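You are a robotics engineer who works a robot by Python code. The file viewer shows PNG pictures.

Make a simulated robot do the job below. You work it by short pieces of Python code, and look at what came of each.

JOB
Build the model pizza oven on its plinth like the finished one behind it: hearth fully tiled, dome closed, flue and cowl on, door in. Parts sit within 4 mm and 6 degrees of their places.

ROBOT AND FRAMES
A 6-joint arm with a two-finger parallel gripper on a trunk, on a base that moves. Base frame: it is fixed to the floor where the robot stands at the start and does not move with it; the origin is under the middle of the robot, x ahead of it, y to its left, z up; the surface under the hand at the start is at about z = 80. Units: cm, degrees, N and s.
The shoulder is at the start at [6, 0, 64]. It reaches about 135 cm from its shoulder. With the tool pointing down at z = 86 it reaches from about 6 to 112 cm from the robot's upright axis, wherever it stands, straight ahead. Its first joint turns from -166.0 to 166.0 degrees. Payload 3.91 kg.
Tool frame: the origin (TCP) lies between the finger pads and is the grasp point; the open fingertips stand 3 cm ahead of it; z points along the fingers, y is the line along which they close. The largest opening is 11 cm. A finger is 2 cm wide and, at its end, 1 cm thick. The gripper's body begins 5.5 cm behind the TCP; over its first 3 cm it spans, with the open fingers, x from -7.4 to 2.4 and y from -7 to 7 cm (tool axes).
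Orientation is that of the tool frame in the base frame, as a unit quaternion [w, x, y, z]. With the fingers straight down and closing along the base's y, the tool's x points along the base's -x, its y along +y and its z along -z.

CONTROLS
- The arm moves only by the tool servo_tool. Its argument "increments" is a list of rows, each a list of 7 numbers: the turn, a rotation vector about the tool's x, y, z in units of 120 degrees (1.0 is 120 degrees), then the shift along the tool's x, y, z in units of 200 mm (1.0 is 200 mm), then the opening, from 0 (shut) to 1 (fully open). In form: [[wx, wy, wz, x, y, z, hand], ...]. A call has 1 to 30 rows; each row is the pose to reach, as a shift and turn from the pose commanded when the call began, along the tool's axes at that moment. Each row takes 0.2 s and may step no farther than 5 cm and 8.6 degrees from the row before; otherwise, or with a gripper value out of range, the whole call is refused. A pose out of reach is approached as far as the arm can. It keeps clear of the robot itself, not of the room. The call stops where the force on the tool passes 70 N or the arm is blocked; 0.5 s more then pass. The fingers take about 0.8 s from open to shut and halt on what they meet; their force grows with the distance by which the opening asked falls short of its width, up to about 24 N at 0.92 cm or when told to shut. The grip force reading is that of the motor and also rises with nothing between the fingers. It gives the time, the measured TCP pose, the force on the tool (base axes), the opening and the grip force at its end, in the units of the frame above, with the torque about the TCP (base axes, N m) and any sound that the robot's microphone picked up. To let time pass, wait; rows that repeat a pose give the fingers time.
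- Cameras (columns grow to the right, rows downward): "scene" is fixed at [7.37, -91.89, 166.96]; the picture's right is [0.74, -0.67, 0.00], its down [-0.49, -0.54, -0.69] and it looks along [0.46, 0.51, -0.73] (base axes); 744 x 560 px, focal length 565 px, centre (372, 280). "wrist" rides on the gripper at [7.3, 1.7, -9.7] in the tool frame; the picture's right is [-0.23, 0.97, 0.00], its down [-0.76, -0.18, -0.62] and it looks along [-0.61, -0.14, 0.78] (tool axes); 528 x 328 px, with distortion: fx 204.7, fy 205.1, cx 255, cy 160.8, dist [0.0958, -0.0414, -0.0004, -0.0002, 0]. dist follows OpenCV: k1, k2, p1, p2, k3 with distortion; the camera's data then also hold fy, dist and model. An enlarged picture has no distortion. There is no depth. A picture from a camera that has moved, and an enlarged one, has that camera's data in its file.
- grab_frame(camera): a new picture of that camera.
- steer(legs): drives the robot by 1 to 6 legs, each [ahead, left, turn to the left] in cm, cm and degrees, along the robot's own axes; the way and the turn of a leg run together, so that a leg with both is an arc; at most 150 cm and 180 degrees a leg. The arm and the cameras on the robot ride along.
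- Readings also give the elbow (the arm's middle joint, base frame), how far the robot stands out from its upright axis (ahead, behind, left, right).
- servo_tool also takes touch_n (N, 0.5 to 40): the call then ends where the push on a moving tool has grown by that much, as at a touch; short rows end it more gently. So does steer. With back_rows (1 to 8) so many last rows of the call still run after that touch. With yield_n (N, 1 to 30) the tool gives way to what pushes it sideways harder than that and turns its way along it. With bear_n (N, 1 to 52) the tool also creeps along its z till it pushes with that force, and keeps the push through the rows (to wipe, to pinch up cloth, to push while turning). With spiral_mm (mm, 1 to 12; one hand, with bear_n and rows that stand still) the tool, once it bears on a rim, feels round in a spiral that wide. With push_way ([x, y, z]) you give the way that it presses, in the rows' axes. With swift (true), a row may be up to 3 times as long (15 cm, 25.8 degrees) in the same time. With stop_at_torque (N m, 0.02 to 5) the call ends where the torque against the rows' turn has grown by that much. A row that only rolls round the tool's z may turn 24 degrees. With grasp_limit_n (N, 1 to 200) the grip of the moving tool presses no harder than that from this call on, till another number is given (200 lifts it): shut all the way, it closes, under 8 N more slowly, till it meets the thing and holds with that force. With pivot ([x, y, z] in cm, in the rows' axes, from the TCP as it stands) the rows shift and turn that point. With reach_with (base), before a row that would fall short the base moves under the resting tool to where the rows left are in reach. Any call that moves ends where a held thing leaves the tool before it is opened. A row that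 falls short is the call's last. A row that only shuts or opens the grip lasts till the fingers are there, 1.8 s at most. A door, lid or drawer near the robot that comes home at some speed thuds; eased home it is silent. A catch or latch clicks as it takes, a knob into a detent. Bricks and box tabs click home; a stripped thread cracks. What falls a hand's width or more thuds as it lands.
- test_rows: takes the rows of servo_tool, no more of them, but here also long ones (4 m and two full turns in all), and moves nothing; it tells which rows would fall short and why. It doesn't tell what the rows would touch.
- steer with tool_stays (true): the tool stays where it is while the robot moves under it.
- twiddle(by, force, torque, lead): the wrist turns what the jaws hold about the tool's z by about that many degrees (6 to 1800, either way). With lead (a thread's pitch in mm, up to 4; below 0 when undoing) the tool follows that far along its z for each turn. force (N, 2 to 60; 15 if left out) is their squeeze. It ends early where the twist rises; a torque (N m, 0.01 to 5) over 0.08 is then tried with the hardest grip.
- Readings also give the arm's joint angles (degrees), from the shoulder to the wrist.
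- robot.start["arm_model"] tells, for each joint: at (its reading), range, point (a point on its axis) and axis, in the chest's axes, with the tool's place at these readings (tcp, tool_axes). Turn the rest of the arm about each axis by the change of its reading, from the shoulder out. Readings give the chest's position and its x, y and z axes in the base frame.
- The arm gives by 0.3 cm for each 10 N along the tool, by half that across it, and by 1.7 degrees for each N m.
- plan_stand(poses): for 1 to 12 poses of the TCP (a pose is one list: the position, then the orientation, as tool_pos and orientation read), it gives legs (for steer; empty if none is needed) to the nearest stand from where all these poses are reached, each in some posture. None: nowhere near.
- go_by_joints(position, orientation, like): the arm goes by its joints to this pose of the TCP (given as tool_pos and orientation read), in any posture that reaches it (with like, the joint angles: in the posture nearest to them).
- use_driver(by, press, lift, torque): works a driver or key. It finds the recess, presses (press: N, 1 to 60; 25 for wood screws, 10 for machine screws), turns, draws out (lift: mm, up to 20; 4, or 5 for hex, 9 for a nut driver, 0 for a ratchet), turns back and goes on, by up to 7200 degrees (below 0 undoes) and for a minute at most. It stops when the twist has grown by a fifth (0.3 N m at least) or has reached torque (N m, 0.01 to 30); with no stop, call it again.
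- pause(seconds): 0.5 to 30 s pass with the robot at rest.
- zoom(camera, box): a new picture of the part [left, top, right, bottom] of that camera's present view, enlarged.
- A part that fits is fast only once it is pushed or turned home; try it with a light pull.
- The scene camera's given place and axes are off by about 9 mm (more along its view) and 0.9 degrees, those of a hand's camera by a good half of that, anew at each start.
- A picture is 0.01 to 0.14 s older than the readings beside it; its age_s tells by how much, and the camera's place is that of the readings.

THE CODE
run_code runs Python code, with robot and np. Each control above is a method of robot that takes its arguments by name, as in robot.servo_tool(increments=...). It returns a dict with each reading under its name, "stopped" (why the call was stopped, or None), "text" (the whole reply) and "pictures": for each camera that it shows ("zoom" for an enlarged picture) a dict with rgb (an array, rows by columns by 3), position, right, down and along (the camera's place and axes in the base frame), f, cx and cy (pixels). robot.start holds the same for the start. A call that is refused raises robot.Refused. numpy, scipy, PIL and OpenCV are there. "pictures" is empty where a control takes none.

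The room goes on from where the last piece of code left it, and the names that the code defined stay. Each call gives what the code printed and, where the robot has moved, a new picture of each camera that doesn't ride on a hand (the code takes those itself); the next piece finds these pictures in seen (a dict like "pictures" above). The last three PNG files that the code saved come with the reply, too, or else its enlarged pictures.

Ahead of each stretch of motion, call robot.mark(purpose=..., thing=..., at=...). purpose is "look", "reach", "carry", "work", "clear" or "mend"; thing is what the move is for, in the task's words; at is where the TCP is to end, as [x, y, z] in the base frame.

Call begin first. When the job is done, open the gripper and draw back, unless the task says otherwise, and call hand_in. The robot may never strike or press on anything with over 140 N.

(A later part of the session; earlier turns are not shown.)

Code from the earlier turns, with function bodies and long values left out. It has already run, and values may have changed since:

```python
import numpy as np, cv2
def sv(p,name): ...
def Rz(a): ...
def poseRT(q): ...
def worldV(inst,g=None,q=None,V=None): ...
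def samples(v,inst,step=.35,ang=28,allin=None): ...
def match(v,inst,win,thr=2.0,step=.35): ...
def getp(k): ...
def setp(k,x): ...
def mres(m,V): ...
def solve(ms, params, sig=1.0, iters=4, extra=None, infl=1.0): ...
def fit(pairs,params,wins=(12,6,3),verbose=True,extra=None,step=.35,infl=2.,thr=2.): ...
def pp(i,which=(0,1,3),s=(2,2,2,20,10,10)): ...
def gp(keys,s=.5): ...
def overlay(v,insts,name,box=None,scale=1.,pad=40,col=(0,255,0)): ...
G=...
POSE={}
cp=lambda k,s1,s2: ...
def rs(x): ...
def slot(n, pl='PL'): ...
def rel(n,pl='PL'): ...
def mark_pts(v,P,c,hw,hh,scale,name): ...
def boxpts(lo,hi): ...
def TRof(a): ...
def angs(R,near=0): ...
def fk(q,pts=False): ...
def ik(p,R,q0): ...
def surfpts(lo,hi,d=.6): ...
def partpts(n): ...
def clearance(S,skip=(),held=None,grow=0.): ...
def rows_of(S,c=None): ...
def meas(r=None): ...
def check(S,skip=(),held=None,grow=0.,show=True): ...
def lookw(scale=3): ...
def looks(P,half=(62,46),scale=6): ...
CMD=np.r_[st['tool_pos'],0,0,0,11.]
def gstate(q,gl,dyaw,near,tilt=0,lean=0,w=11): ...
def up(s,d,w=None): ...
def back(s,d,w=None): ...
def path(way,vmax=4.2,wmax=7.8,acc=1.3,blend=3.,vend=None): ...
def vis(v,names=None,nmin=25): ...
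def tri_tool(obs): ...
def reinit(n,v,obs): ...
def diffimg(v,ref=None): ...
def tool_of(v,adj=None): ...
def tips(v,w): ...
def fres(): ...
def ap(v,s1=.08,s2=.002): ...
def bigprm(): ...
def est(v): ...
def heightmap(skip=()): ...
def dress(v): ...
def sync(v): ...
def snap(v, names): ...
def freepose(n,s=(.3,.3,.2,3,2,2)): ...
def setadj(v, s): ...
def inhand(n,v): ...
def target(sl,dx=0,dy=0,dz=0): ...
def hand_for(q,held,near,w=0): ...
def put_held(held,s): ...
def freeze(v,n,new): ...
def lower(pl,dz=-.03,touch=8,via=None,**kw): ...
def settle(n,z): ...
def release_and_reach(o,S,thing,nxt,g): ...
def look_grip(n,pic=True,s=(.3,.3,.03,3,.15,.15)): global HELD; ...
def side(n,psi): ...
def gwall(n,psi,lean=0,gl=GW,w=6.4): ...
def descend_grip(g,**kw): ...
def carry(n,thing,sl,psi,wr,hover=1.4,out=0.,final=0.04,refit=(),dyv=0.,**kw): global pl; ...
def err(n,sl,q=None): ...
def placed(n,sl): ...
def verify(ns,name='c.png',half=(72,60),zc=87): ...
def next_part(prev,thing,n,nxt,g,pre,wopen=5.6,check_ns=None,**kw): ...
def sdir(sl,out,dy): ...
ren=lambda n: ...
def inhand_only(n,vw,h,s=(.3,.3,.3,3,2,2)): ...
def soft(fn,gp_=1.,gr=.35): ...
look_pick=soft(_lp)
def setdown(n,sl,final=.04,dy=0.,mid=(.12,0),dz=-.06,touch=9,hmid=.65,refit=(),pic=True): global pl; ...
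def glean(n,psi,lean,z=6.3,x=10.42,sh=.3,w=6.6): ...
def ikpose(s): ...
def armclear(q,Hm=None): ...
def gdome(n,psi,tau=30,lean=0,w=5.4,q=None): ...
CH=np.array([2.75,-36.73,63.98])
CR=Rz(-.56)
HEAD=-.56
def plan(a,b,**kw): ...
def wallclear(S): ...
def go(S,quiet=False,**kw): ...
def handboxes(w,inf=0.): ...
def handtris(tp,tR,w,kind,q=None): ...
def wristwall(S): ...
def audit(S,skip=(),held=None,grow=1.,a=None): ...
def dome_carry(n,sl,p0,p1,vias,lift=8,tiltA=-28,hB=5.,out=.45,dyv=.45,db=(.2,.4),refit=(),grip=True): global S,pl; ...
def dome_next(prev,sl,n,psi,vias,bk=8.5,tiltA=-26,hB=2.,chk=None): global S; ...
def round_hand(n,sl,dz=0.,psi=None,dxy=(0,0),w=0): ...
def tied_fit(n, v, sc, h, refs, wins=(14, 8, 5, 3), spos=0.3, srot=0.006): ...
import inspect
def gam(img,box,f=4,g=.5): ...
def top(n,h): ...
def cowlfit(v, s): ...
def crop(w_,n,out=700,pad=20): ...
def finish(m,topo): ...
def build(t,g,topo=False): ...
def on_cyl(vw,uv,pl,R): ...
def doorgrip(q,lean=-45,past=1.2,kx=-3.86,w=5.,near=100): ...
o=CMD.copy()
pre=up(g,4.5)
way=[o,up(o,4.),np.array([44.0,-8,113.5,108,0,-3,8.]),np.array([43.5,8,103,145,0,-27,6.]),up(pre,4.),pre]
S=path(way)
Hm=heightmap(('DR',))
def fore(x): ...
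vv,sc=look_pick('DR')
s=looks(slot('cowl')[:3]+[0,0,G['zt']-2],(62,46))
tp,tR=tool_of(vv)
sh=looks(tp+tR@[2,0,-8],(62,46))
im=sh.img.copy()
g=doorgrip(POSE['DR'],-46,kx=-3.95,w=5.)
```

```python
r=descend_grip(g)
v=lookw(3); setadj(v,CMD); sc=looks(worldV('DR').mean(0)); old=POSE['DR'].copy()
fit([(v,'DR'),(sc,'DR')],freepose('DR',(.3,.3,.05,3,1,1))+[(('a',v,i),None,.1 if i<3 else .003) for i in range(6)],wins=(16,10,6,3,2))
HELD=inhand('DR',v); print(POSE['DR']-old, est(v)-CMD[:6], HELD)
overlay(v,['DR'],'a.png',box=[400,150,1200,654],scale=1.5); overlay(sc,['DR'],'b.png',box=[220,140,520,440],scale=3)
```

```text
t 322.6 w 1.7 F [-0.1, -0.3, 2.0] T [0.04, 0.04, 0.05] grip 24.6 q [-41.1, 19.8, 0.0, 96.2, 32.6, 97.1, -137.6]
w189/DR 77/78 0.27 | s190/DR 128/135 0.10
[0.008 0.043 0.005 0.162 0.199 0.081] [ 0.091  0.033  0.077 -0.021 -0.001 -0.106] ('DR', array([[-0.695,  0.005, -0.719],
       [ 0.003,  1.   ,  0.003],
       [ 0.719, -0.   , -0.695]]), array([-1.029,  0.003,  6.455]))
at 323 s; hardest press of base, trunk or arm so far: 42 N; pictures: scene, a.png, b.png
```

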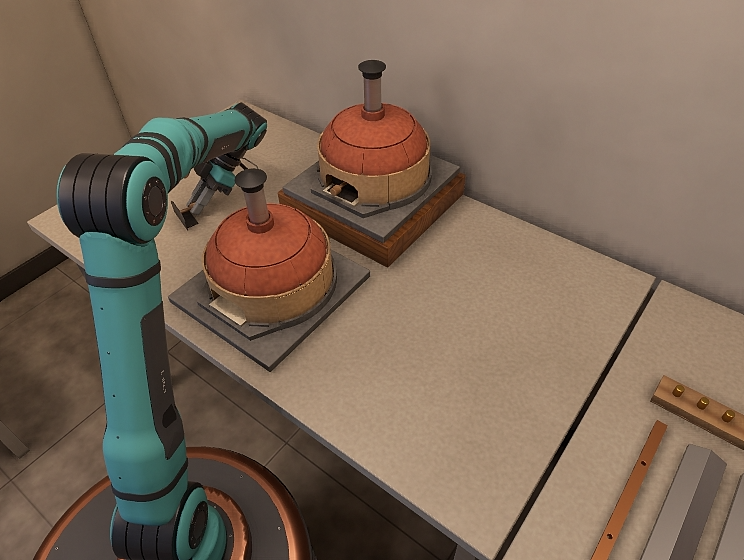

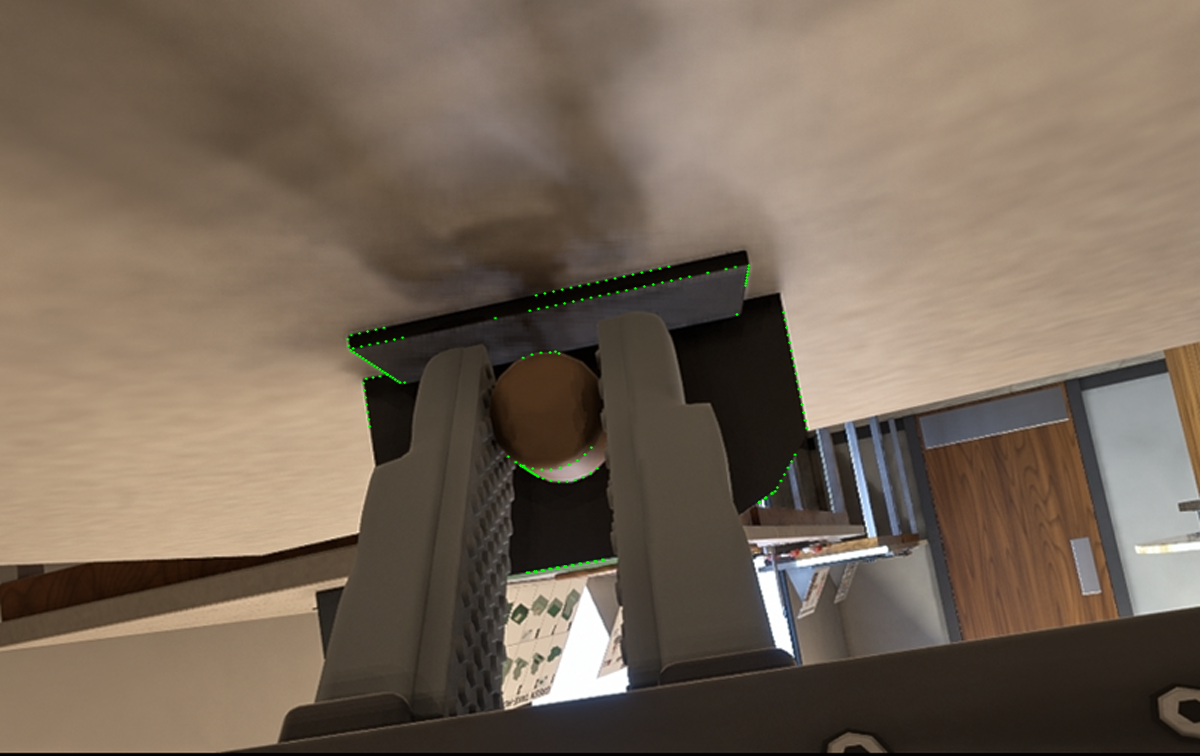

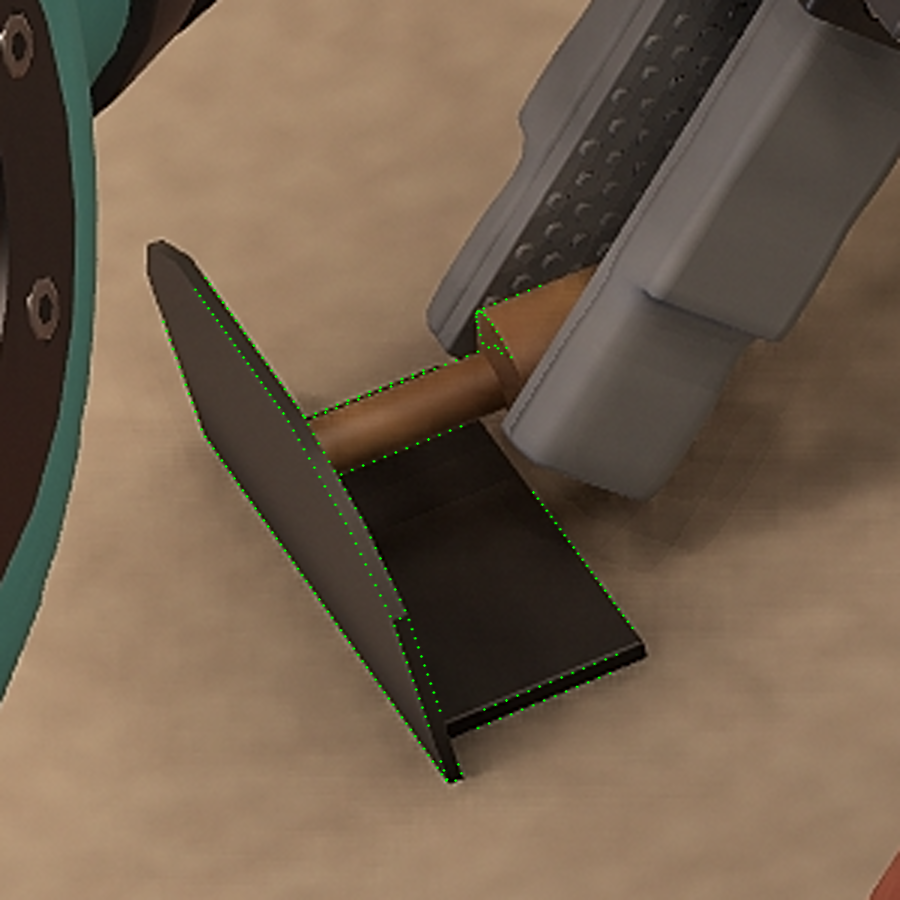

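```python
print(rel('AR'),rel('T4'))
CMD[:3]=est(v)[:3]
dyA=.07
pl=hand_for(target('door',0,dyA,0),HELD,10); so=hand_for(target('door',-4.3,dyA,.5),HELD,10); so2=hand_for(target('door',-6.,dyA+.5,2.),HELD,10); so2[3]+=2
a=CMD.copy()
way=[a,up(a,5.),np.array([39,13,91,152,0,-46,0.]),np.array([27.5,4.5,92,95,0,-46,0.]),np.array([22.5,-11,91,40,0,-46,0.]),so2,so]
S=path(way,vend=.6)
Hm=heightmap(('DR',)); C=clearance(S,('DR',),HELD,2.0)
for x,c in zip(S,C):
    q,f=fore(x); print(x.round(1),q.round(0),np.round(f,1),round(armclear(q,Hm),1),c.round(1))
print(audit(S,skip=('DR',),held=HELD,a=a)[0]); print(pl)
```

```text
[   0.048    0.112    3.171 -179.825    0.       0.   ] [-10.145   0.055   1.98   -0.047   0.      0.   ]
[ 45.8  14.3  84.7 172.5   0.  -46.    0. ] [ -41.   20.    0.   96.   33.   98. -138.] [13.9 13.3 32.8] 3.6 [2.9 1.8 0.8]
[ 45.7  14.3  86.7 172.3   0.  -46.    0. ] [ -41.   19.    0.   94.   33.   99. -136.] [14.4 13.5 32.6] 4.1 [5.  3.8 2.9]
[ 44.3  14.   89.3 167.9   0.  -46.    0. ] [ -41.   16.    0.   96.   35.   99. -132.] [15.9 13.8 31.1] 4.8 [7.5 6.4 5.4]
[ 41.7  13.5  90.1 160.3   0.  -46.    0. ] [ -41.   13.    0.  100.   39.   94. -127.] [18.1 13.7 28.5] 4.7 [8.4 7.2 6.3]
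[ 39.3  12.9  90.8 152.6   0.  -46.    0. ] [ -41.    9.    0.  104.   42.   89. -121.] [20.8 13.6 25.1] 4.5 [9.1 7.9 7. ]
[ 37.6  11.9  91.1 144.9   0.  -46.    0. ] [ -41.    5.    0.  108.   45.   84. -117.] [23.4 13.1 21.8] 4.0 [9.4 8.2 7.3]
[ 36.   10.8  91.3 137.2   0.  -46.    0. ] [ -41.    1.    0.  112.   47.   79. -112.] [26.3 12.6 18.6] 3.5 [2.  8.4 7.4]
[ 34.5   9.7  91.4 129.6   0.  -46.    0. ] [ -41.   -2.    0.  116.   49.   73. -107.] [29.5 12.4 15.9] 3.4 [-2.4  8.5  7.5]
[ 32.9   8.5  91.5 121.9   0.  -46.    0. ] [ -41.   -6.    0.  120.   50.   68. -102.] [32.8 12.6 14.1] 3.7 [-2.9  8.6  7.7]
[ 31.4   7.4  91.7 114.2   0.  -46.    0. ] [-42. -10.   0. 123.  51.  62. -96.] [36.2 13.2 13.4] 3.9 [-2.8  8.8  7.8]
[ 29.8   6.2  91.8 106.6   0.  -46.    0. ] [-43. -14.   0. 126.  51.  56. -90.] [39.7 14.1 14.1] 4.3 [-2.   8.9  8. ]
[ 28.3   5.1  91.9  98.9   0.  -46.    0. ] [-45. -18.   0. 129.  50.  50. -82.] [43.1 15.9 15.9] 5.6 [4.2 9.  8.1]
[ 27.2   3.4  91.9  91.2   0.  -46.    0. ] [-46. -21.   0. 132.  47.  45. -73.] [46.3 17.9 17.9] 6.8 [5.6 9.  8.1]
[ 26.5   1.3  91.8  83.5   0.  -46.    0. ] [-47. -25.   0. 134.  43.  40. -64.] [49.5 19.9 19.9] 7.9 [8.1 8.9 7.9]
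[ 25.8  -0.9  91.7  75.9   0.  -46.    0. ] [-48. -29.   0. 137.  36.  35. -51.] [52.4 22.2 22. ] 9.5 [9.9 8.8 7.8]
[ 25.1  -3.1  91.5  68.2   0.  -46.    0. ] [-50. -32.   0. 138.  26.  32. -36.] [55.1 24.7 23.4] 11.4 [9.8 8.6 7.7]
[ 24.4  -5.2  91.4  60.5   0.  -46.    0. ] [-52. -35.   0. 140.  13.  30. -17.] [57.4 27.1 25. ] 13.3 [9.6 6.5 5.6]
[ 23.7  -7.4  91.2  52.9   0.  -46.    0. ] [-56. -38.   0. 141.  -3.  31.   4.] [59.3 29.5 26.5] 15.2 [9.5 6.4 5.4]
[ 23.   -9.5  91.1  45.2   0.  -46.    0. ] [-59. -41.   0. 142. -17.  34.  24.] [60.7 31.7 28.1] 17.1 [9.4 6.2 5.3]
[ 22.6 -11.9  90.8  37.5   0.  -46.    0. ] [-62. -43.   0. 143. -28.  39.  40.] [61.8 33.4 29.3] 18.4 [9.1 6.7 3.8]
[ 22.8 -14.5  90.4  30.3   0.1 -46.    0. ] [-63. -44.   0. 144. -34.  44.  49.] [62.9 34.4 29.8] 19.0 [8.7 6.6 2.8]
[ 23.  -16.7  90.   24.1   0.1 -46.    0. ] [-64. -46.   0. 145. -37.  48.  56.] [63.7 35.  30.2] 19.4 [ 8.3  6.2 -4.4]
[ 23.2 -18.5  89.7  19.    0.1 -46.    0. ] [-64. -46.   0. 146. -39.  51.  61.] [64.3 35.4 30.5] 19.6 [8.  6.3 2.4]
[ 23.5 -19.9  89.4  15.    0.2 -46.    0. ] [-63. -47.   0. 146. -41.  54.  64.] [64.8 35.5 30.5] 19.6 [7.6 5.9 2.1]
[ 24.2 -20.7  88.7  12.1   0.2 -46.    0. ] [-61. -47.   0. 147. -42.  54.  66.] [64.9 35.  30. ] 18.9 [7.  4.9 1.4]
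[ 24.9 -21.   88.1  10.8   0.2 -46.    0. ] [-59. -46.   0. 147. -42.  52.  66.] [64.7 34.4 29.4] 18.1 [ 6.4  3.6 -6.4]
[ 25.2 -21.   87.8  10.4   0.2 -46.    0. ] [-58. -46.   0. 148. -42.  52.  66.] [64.6 34.1 29. ] 17.7 [ 6.1  2.9 -6.6]
27 rows; would fall short: row 26, 27 (row 26: joint 3 at its end (1 is at the shoulder); short by 0.8 cm and 1.0 degrees; no clear posture reaches the last pose from here; it does with the base -10.0 cm ahead and 0.0 to the left; it does with the tool turned by [-10.0, -2.0, -11.0] degrees about the base axes; with reach_with the robot looks for a place from which the rows are in reach) ; j5 max 99, j6 -138..66, elbow min 94, arm clear 3.4, wrist-wall 21.4
   clearance [0.8, 2.9, 5.4, 6.3, 7.0, 7.3, 7.4, -1.8, -2.3, -2.2, 0.9, 5.6, 8.1, 7.9, 7.8, 7.7, 5.6, 5.4, 5.3, 3.8, 3.1, 3.0, 2.7, 3.6, 1.7, 0.8, 0.5]
False
[ 29.428 -20.249  87.31   10.376   0.185 -45.999   0.   ]
at 323 s; hardest press of base, trunk or arm so far: 42 N; pictures: scene
```

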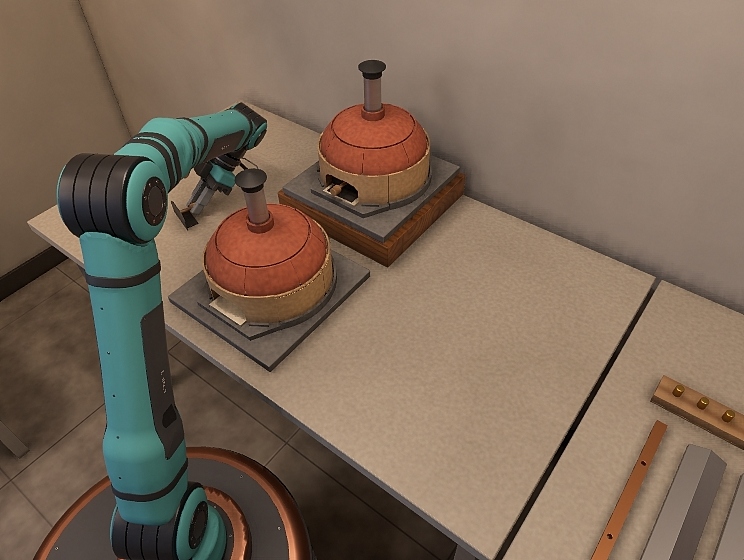

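```python
CHsave=CH.copy()
def doorway(a1):
    so=hand_for(target('door',-4.3,dyA,.45),HELD,10); so2=hand_for(target('door',-6.2,dyA+.6,1.8),HELD,10); so2[3]+=2
    return [a1,np.array([27.5,10.5,90.5,135,0,-46,0.]),np.array([23,-1,90.5,78,0,-46,0.]),np.array([21.5,-13,90,32,0,-46,0.]),so2,so]
try:
    CH[:]=CHsave+[-15,.16,0]
    a1=up(CMD,5.5); a1[:2]+=[-15,.16]
    S=path(doorway(a1),vend=.6); C=clearance(S,('DR',),HELD,2.0)
    for x,c in zip(np.r_[S,[pl]],np.r_[C,[[0,0,0]]]):
        q,f=fore(x); print(x.round(1),q.round(0),np.round(f,1),round(armclear(q,Hm),1),c.round(1))
finally:
    CH[:]=CHsave
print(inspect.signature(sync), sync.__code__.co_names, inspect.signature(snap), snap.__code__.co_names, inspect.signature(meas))
sv(v.img,'a.png')
```

```text
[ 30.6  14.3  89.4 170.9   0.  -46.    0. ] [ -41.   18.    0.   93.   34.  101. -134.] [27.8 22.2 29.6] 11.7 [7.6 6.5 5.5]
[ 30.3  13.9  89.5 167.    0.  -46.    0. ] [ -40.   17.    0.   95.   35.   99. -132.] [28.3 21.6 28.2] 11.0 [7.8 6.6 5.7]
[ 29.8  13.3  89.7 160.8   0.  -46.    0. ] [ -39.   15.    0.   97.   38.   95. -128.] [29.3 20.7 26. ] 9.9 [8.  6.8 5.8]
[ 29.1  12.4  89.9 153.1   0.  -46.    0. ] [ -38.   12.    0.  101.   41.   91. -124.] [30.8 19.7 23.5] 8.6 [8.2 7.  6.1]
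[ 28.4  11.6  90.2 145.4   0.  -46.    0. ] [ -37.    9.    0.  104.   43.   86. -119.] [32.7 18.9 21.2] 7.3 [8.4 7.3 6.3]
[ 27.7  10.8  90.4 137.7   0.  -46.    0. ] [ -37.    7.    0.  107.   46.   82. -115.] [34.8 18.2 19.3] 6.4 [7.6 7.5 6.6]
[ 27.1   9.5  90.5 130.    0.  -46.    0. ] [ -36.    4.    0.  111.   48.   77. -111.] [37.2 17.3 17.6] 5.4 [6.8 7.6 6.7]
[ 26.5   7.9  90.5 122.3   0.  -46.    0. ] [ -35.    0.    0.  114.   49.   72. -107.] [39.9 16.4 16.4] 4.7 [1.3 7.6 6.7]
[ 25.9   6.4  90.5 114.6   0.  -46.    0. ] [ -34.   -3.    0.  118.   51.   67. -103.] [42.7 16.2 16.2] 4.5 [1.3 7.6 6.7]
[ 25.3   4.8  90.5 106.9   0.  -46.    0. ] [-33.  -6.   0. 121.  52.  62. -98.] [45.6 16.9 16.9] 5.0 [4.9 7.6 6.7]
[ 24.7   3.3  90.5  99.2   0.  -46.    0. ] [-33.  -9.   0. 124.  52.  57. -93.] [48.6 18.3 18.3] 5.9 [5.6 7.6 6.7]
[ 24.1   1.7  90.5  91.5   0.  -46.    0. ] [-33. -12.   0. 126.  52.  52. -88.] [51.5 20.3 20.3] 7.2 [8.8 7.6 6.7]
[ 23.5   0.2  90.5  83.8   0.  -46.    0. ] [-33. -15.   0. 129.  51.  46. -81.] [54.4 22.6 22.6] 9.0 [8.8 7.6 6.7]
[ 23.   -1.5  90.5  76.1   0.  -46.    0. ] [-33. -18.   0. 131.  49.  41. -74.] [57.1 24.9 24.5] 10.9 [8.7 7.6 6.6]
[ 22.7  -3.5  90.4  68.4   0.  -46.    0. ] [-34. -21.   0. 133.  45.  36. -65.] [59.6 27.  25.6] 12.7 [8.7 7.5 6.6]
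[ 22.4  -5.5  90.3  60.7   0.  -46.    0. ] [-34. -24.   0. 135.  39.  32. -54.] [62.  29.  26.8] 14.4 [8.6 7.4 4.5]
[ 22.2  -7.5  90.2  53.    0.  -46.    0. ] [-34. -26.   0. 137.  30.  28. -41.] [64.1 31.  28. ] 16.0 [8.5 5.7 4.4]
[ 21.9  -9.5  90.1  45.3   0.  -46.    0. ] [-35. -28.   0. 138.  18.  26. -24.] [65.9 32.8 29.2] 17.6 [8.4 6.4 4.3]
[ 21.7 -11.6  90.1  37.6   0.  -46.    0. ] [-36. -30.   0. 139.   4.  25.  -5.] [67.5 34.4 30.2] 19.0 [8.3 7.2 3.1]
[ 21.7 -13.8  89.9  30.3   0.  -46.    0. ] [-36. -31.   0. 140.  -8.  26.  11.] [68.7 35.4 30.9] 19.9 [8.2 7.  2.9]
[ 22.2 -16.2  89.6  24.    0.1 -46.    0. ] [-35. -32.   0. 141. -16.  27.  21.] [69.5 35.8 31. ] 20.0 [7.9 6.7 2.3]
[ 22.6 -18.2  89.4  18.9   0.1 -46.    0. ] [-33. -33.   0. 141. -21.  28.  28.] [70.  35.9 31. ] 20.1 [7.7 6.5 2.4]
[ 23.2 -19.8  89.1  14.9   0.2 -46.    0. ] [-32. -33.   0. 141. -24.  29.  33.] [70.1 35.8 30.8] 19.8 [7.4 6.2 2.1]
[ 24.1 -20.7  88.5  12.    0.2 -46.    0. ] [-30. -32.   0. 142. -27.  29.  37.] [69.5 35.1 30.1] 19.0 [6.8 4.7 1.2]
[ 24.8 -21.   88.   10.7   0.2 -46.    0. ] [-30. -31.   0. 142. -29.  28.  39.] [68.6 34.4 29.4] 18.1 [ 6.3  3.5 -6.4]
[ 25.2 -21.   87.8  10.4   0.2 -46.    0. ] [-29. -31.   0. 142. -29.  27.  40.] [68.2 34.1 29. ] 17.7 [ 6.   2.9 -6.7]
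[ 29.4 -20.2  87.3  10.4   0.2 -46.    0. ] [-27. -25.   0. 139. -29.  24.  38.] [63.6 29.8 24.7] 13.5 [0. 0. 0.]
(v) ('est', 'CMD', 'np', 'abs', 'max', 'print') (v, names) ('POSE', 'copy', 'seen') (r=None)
at 323 s; hardest press of base, trunk or arm so far: 42 N; pictures: a.png
```

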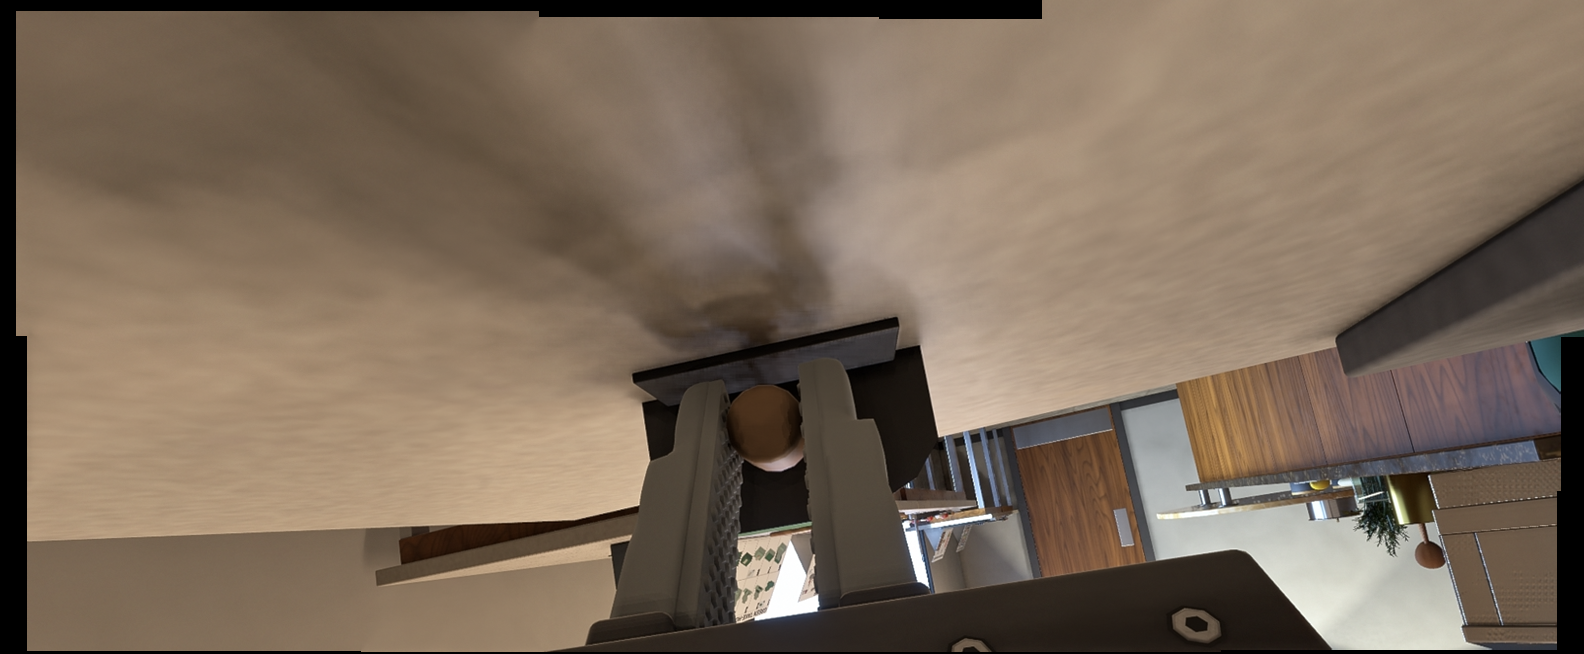

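```python
for uv in [(940,285),(975,230),(960,258),(815,333),(890,322)]:
    print(uv, vv.hit(np.array([uv],float)/.8,0.))
sv(cv2.resize(vv.img[150:654,850:1584],None,fx=2,fy=2),'a.png')
```

```text
(940, 285) [[-442.338 -166.735    0.   ]]
(975, 230) [[-283.203 -135.038    0.   ]]
(960, 258) [[-350.746 -150.604    0.   ]]
(815, 333) [[-587.892  -76.101    0.   ]]
(890, 322) [[-624.818 -168.997    0.   ]]
at 323 s; hardest press of base, trunk or arm so far: 42 N; pictures: a.png
```

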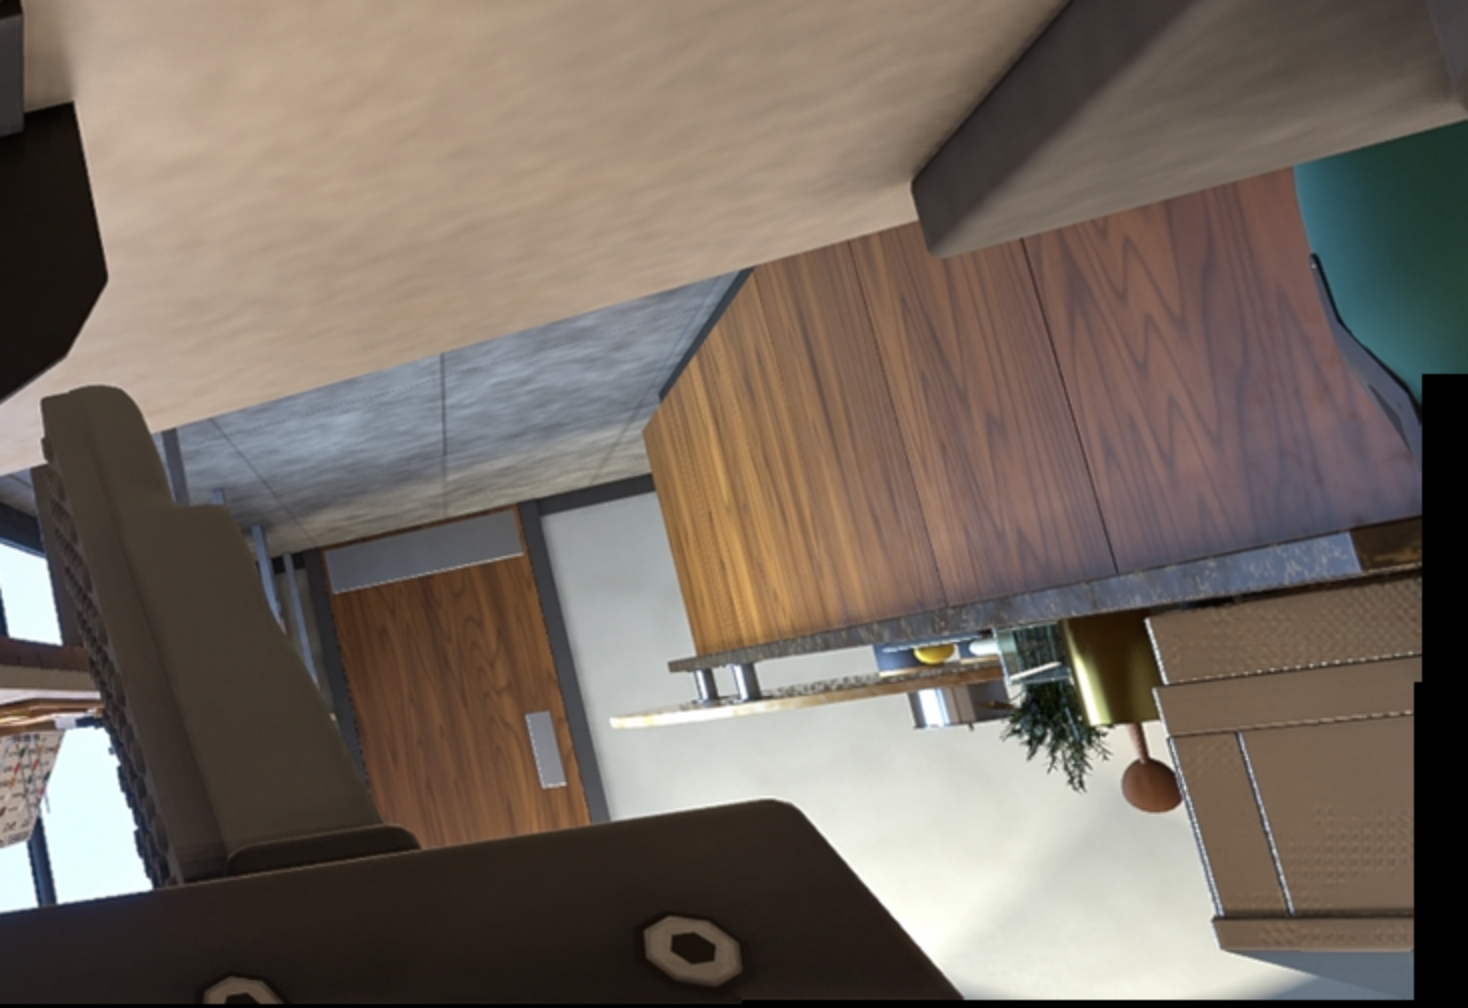

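```python
A_=np.array([-442.3,-166.7]); B_=np.array([-283.2,-135.]); t_=(B_-A_)/np.linalg.norm(B_-A_); n_=np.array([-t_[1],t_[0]])
p0_=vv.pose()[0]
for uv in [(1560,420),(1480,440),(1430,470)]:
    d=np.ravel(vv.ray(np.array([uv],float))[-1] if isinstance(vv.ray(np.array([uv],float)),tuple) else vv.ray(np.array([uv],float)))
    tt=((A_-p0_[:2])@n_)/(d[:2]@n_); print(uv,(p0_+tt*d).round())
print('base centre to counter line',(np.array([-18.6,-37])-A_)@n_,'elbow',(np.array([-41,-56])-A_)@n_)
if (np.array([-18.6,-37])-A_)@n_>40:
    robot.mark(purpose='carry',thing='door',at=pl[:3].round(1).tolist())
    r=go(path([CMD,up(CMD,5.5)],vmax=2.5,acc=.9))
    if not r['stopped']:
        r0=r; r=robot.steer(legs=[[-15,0,0]]); print(r['text'])
```

```text
(1560, 420) [-86. -96.  90.]
(1480, 440) [-111. -101.   91.]
(1430, 470) [-135. -105.   97.]
base centre to counter line 44.4067032550364 elbow 30.15004076814537
t 324.3 w 1.69 F [-0.1, -0.4, -1.8] T [0.02, -0.03, 0.0] grip 24.3 q [-41.1, 17.9, 0.0, 92.8, 33.0, 101.5, -134.6]
clock: 325.9
tool_pos: [30.69, 14.62, 89.27]
orientation: [-0.025, 0.919, -0.062, -0.389]
force: [0.1, 0.9, -1.5]
torque: [-0.03, -0.04, -0.01]
width: 1.69
gripper_force: 24.5
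joint angles: [-41.1, 17.9, 0.0, 92.8, 33.0, 101.4, -134.7]
elbow: [4.82, -22.18, 118.85]
robot x, y, heading: [-18.34, -36.56, -0.9]
stands out: [70.3, 30.5, 57.0, 30.5]
chest position: [-12.23, -36.44, 63.95]
chest axes: [[0.9999, -0.0098, -0.0034], [0.0098, 0.9999, -0.0023], [0.0034, 0.0023, 1.0]]
hardest press of base, trunk or arm so far: 42 N
stops so far: 2
at 326 s; hardest press of base, trunk or arm so far: 42 N; pictures: scene
```

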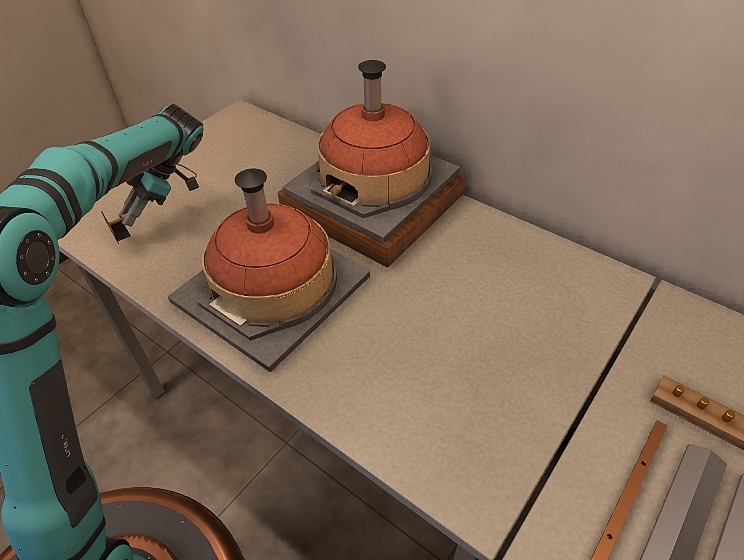

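```python
print(meas(r0),meas(r),CMD,HEAD,CR)
CH[:]=r['chest position']; LAST=r
CMD[:6]+=meas(r)[:6]-meas(r0)[:6]
print(CMD)
put_held(HELD,CMD)
v=lookw(3); setadj(v,CMD); sc=looks(worldV('DR').mean(0))
refs=[k for k in vis(v) if k[0]!='m' and k!='DR']; print(refs)
tied_fit('DR',v,sc,HELD,refs,spos=.2,srot=.003)
print(est(v)-CMD[:6],POSE['DR'])
h=inhand_only('DR',v,HELD); print(h)
overlay(v,['DR'],'a.png',box=[400,150,1200,654],scale=1.5); overlay(sc,['DR'],'b.png',box=[220,140,520,440],scale=3)
```

```text
[ 45.74   14.5    89.32  172.336   0.131 -45.876   1.69 ] [ 30.69   14.62   89.27  172.336   0.131 -45.876   1.69 ] [ 45.774  14.343  89.325 172.458   0.    -46.      0.   ] -0.56 [[ 1.    0.01  0.  ]
 [-0.01  1.    0.  ]
 [ 0.    0.    1.  ]]
[ 30.724  14.463  89.275 172.458   0.    -46.      0.   ]
[]
w191/DR 113/114 0.34 | s192/DR 150/159 0.08
[ 0.02   0.059 -0.03  -0.044  0.047  0.046] [ 25.434  15.223   5.411 172.593   0.137  -0.073]
w191/DR 114/115 0.31
('DR', array([[-0.694,  0.005, -0.72 ],
       [ 0.002,  1.   ,  0.005],
       [ 0.72 ,  0.002, -0.694]]), array([-1.031,  0.003,  6.457]))
at 326 s; hardest press of base, trunk or arm so far: 42 N; pictures: a.png, b.png
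```

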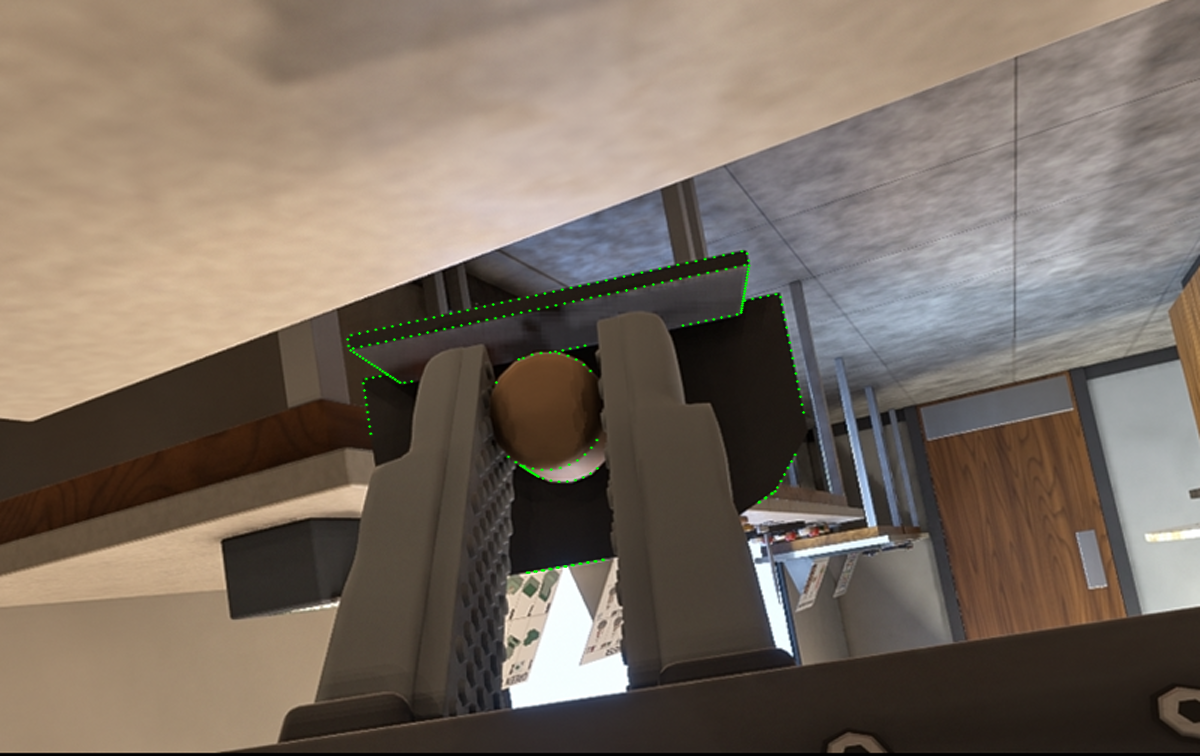

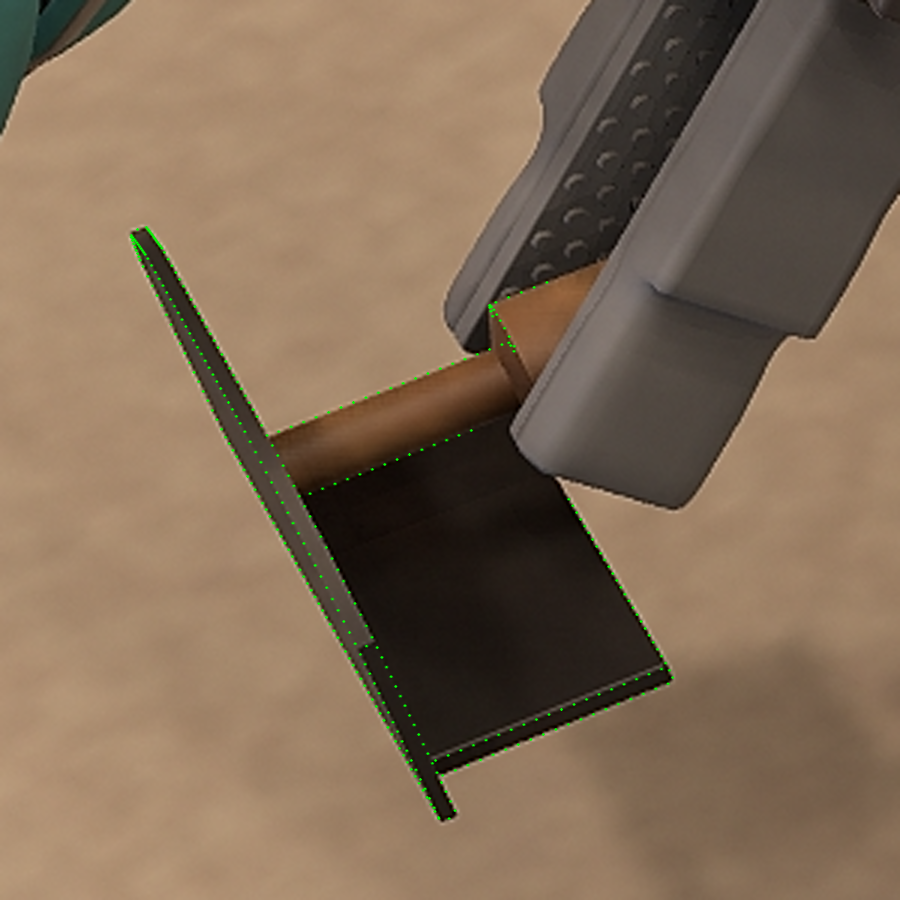

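```python
CMD[:3]=est(v)[:3]
so=hand_for(target('door',-4.4,dyA,.55),HELD,10); so2=hand_for(target('door',-6.3,dyA+.6,1.9),HELD,10); so2[3]+=2
a=CMD.copy()
way=[a,np.array([26.8,11.5,91,135,0,-46,0.]),np.array([22.2,0,91,78,0,-46,0.]),np.array([21.2,-13,90.2,32,0,-46,0.]),so2,so]
S=path(way,vend=.6)
ok,c=audit(S,skip=('DR',),held=HELD,a=a)
print(clearance(S,('DR',),HELD,2.)[:,0].round(1))
if ok and c.min()>.3:
    r=go(S)
    put_held(HELD,CMD)
    v=lookw(3); setadj(v,CMD); sc=looks(worldV('DR').mean(0))
    refs=[k for k in vis(v) if k[0]!='m' and k!='DR']; print(refs)
    tied_fit('DR',v,sc,HELD,refs,wins=(24,14,8,5,3))
    print(est(v)-CMD[:6],rel('DR'))
    overlay(v,refs+['DR'],'a.png',box=[0,0,1584,654],scale=1.); overlay(sc,['DR','AR','T4'],'b.png',box=[120,80,620,480],scale=2)
```

```text
26 rows; every row is in reach ; j5 max 101, j6 -134..39, elbow min 93, arm clear 5.7, wrist-wall 36.5
   clearance [5.5, 5.7, 5.9, 6.3, 6.7, 7.0, 7.2, 7.2, 7.2, 7.2, 7.2, 7.2, 7.2, 7.1, 7.0, 6.9, 4.8, 4.6, 4.5, 4.3, 4.0, 3.7, 3.4, 2.8, 1.1, 0.6]
[7.6 7.8 8.1 8.4 8.8 9.1 8.5 7.3 6.8 6.8 7.3 9.3 9.3 9.2 9.1 9.  8.8 8.7 8.6 8.4 8.1 7.8 7.5 6.9 6.4 6.1]
t 332.2 w 1.69 F [0.1, 0.0, -1.0] T [0.0, 0.03, -0.02] grip 23.8 q [-30.1, -31.1, 0.0, 141.6, -29.9, 28.3, 40.4]
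['AR', 'PL', 'W2', 'W4']
w193/AR 33/50 0.76 | w193/PL 326/375 0.26 | w193/W2 37/37 0.16 | w193/W4 37/38 0.15 | w193/DR 114/117 0.43 | s194/DR 140/145 0.11
[-0.157 -0.087  0.203  0.055 -0.022 -0.09 ] [-14.269   0.016   4.221   0.039  -0.     -0.103]
at 332 s; hardest press of base, trunk or arm so far: 42 N; pictures: scene, a.png, b.png
```

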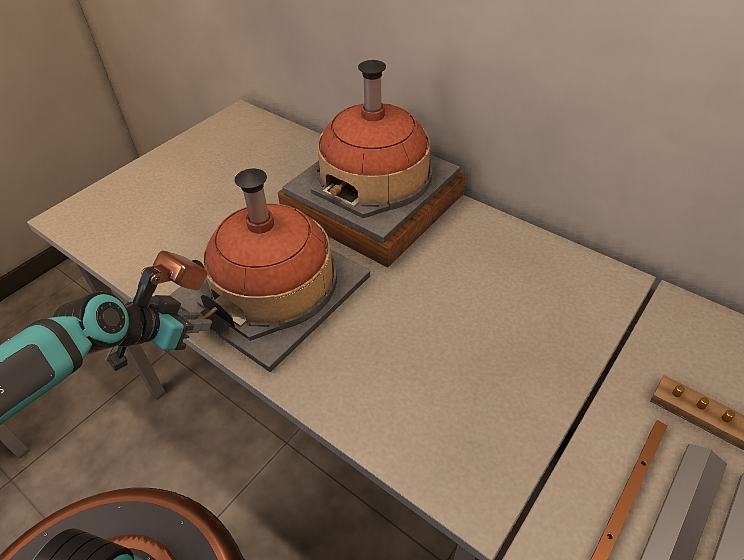

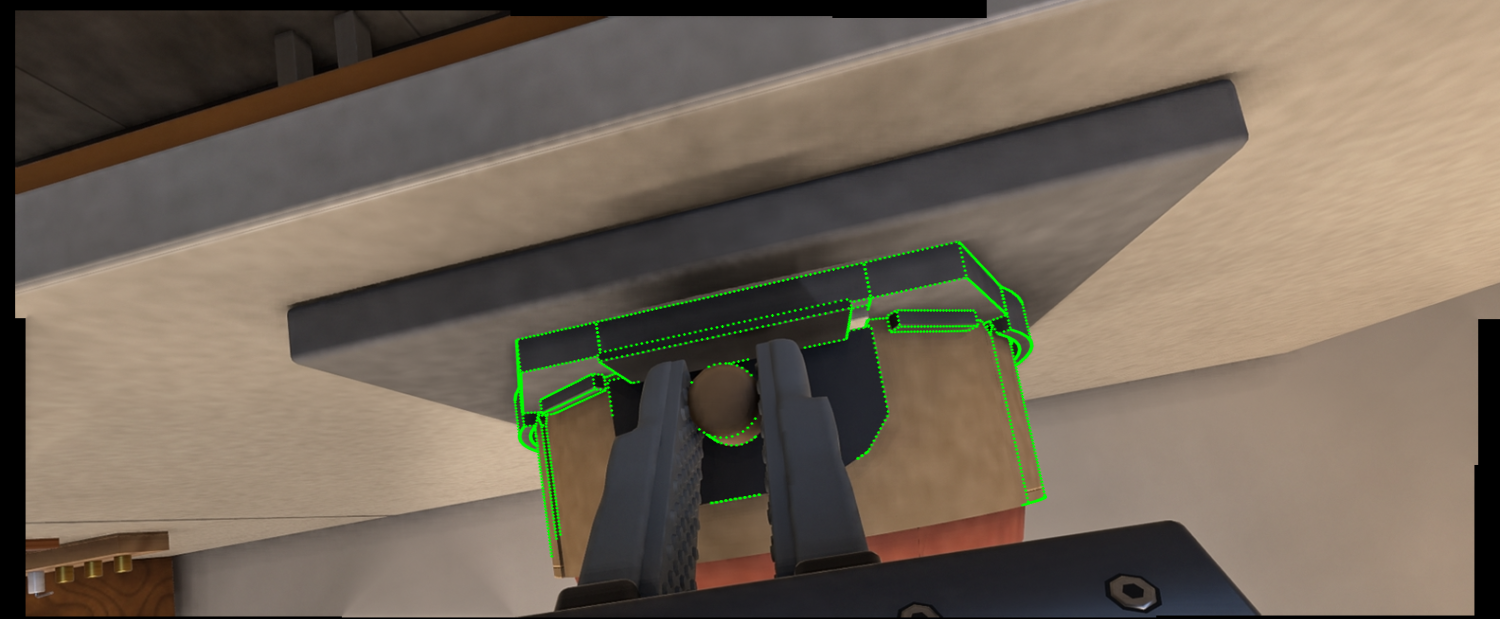

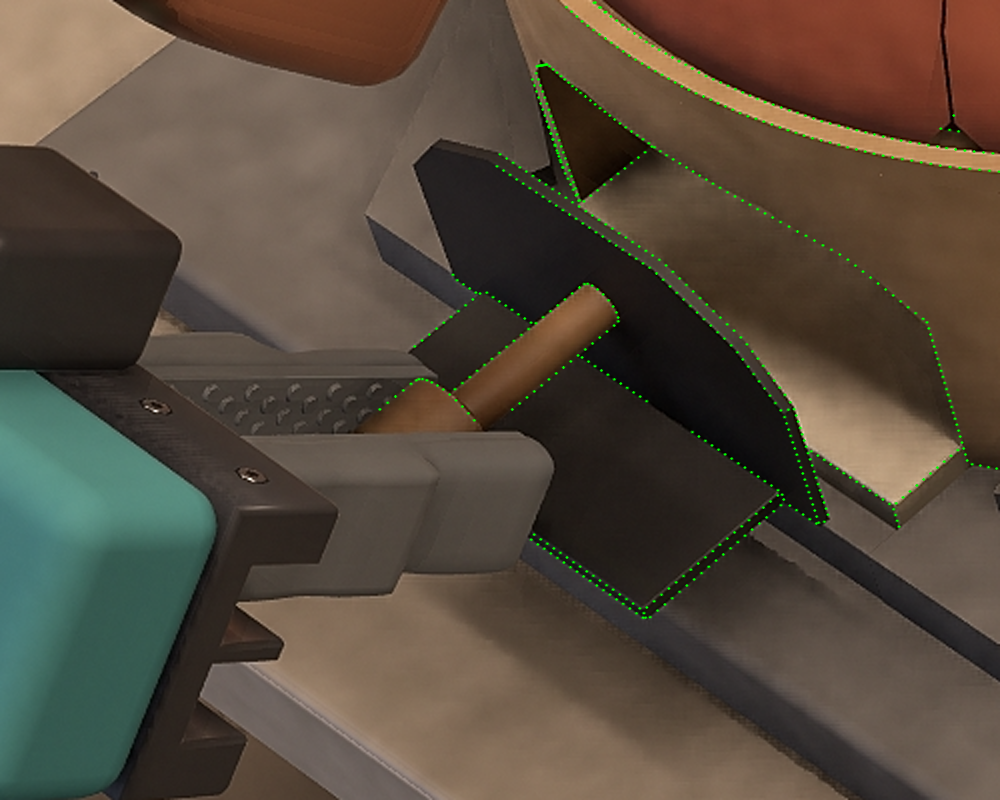

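```python
def doormove(xyz):
    # hand state that takes the door from where it was last measured to xyz (oven frame)
    b=CMD.copy(); b[:3]+=Rz(POSE['PL'][3])@(np.array(xyz)-rel('DR')[:3]); return b
def doorlook(wins=(14,8,5,3)):
    global v,sc
    put_held(HELD,CMD); v=lookw(3); setadj(v,CMD); sc=looks(worldV('DR').mean(0))
    refs=[k for k in vis(v) if k[0]!='m' and k!='DR']
    tied_fit('DR',v,sc,HELD,refs,wins=wins); print('est-cmd',est(v)-CMD[:6],'door',rel('DR')-[0,0,3.48,0,0,0]); CMD[:3]=est(v)[:3]
    overlay(v,refs+['DR'],'a.png',box=[480,220,1160,654],scale=2.); overlay(sc,['DR','AR','T4'],'b.png',box=[120,80,620,480],scale=2)
def handpic(name='c.png'):
    tp,tR=tool_of(v); sh=looks(tp+tR@[-8,0,-5],(62,46)); im=sh.img.copy()
    for k,(lo,hi) in enumerate(handboxes(1.7,0)):
        if k in(0,2):
            Bl=boxpts(lo,hi); uv=sh.proj(Bl@tR.T+tp)
            for i in range(8):
                for j in range(i):
                    if (np.abs(Bl[i]-Bl[j])>1e-6).sum()==1: cv2.line(im,tuple(uv[i].round().astype(int).tolist()),tuple(uv[j].round().astype(int).tolist()),(0,255,0),1)
    sv(cv2.resize(im,None,fx=1.6,fy=1.6,interpolation=cv2.INTER_CUBIC),name); return sh
CMD[:3]=est(v)[:3]
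m=doormove([-13.45,.09,3.48+.27]); b=doormove([-12.85,.09,3.48+.17])
S=path([CMD,m,b],vmax=.5,acc=.3,blend=.2,vend=.12); print(S[:,:3].round(2))
r=go(S,touch_n=4)
doorlook(); sh=handpic()
```

```text
[[ 25.08 -21.11  87.98]
 [ 25.44 -21.    87.77]
 [ 25.8  -20.91  87.59]
 [ 26.09 -20.85  87.53]
 [ 26.26 -20.82  87.5 ]
 [ 26.33 -20.81  87.49]]
t 333.9 w 1.69 F [0.4, -0.5, -0.7] T [-0.04, 0.01, -0.01] grip 24.2 q [-29.4, -29.0, 0.0, 141.2, -30.5, 26.6, 40.9]
w195/AR 49/76 0.99 | w195/PL 312/354 0.27 | w195/W2 37/38 0.32 | w195/W4 38/40 0.29 | w195/DR 108/117 0.54 | s196/DR 135/139 0.16
est-cmd [ 0.1    0.107  0.016  0.103  0.003 -0.011] door [-12.738   0.182   0.183   0.083   0.022  -0.033]
at 334 s; hardest press of base, trunk or arm so far: 42 N; pictures: scene, a.png, b.png, c.png
```

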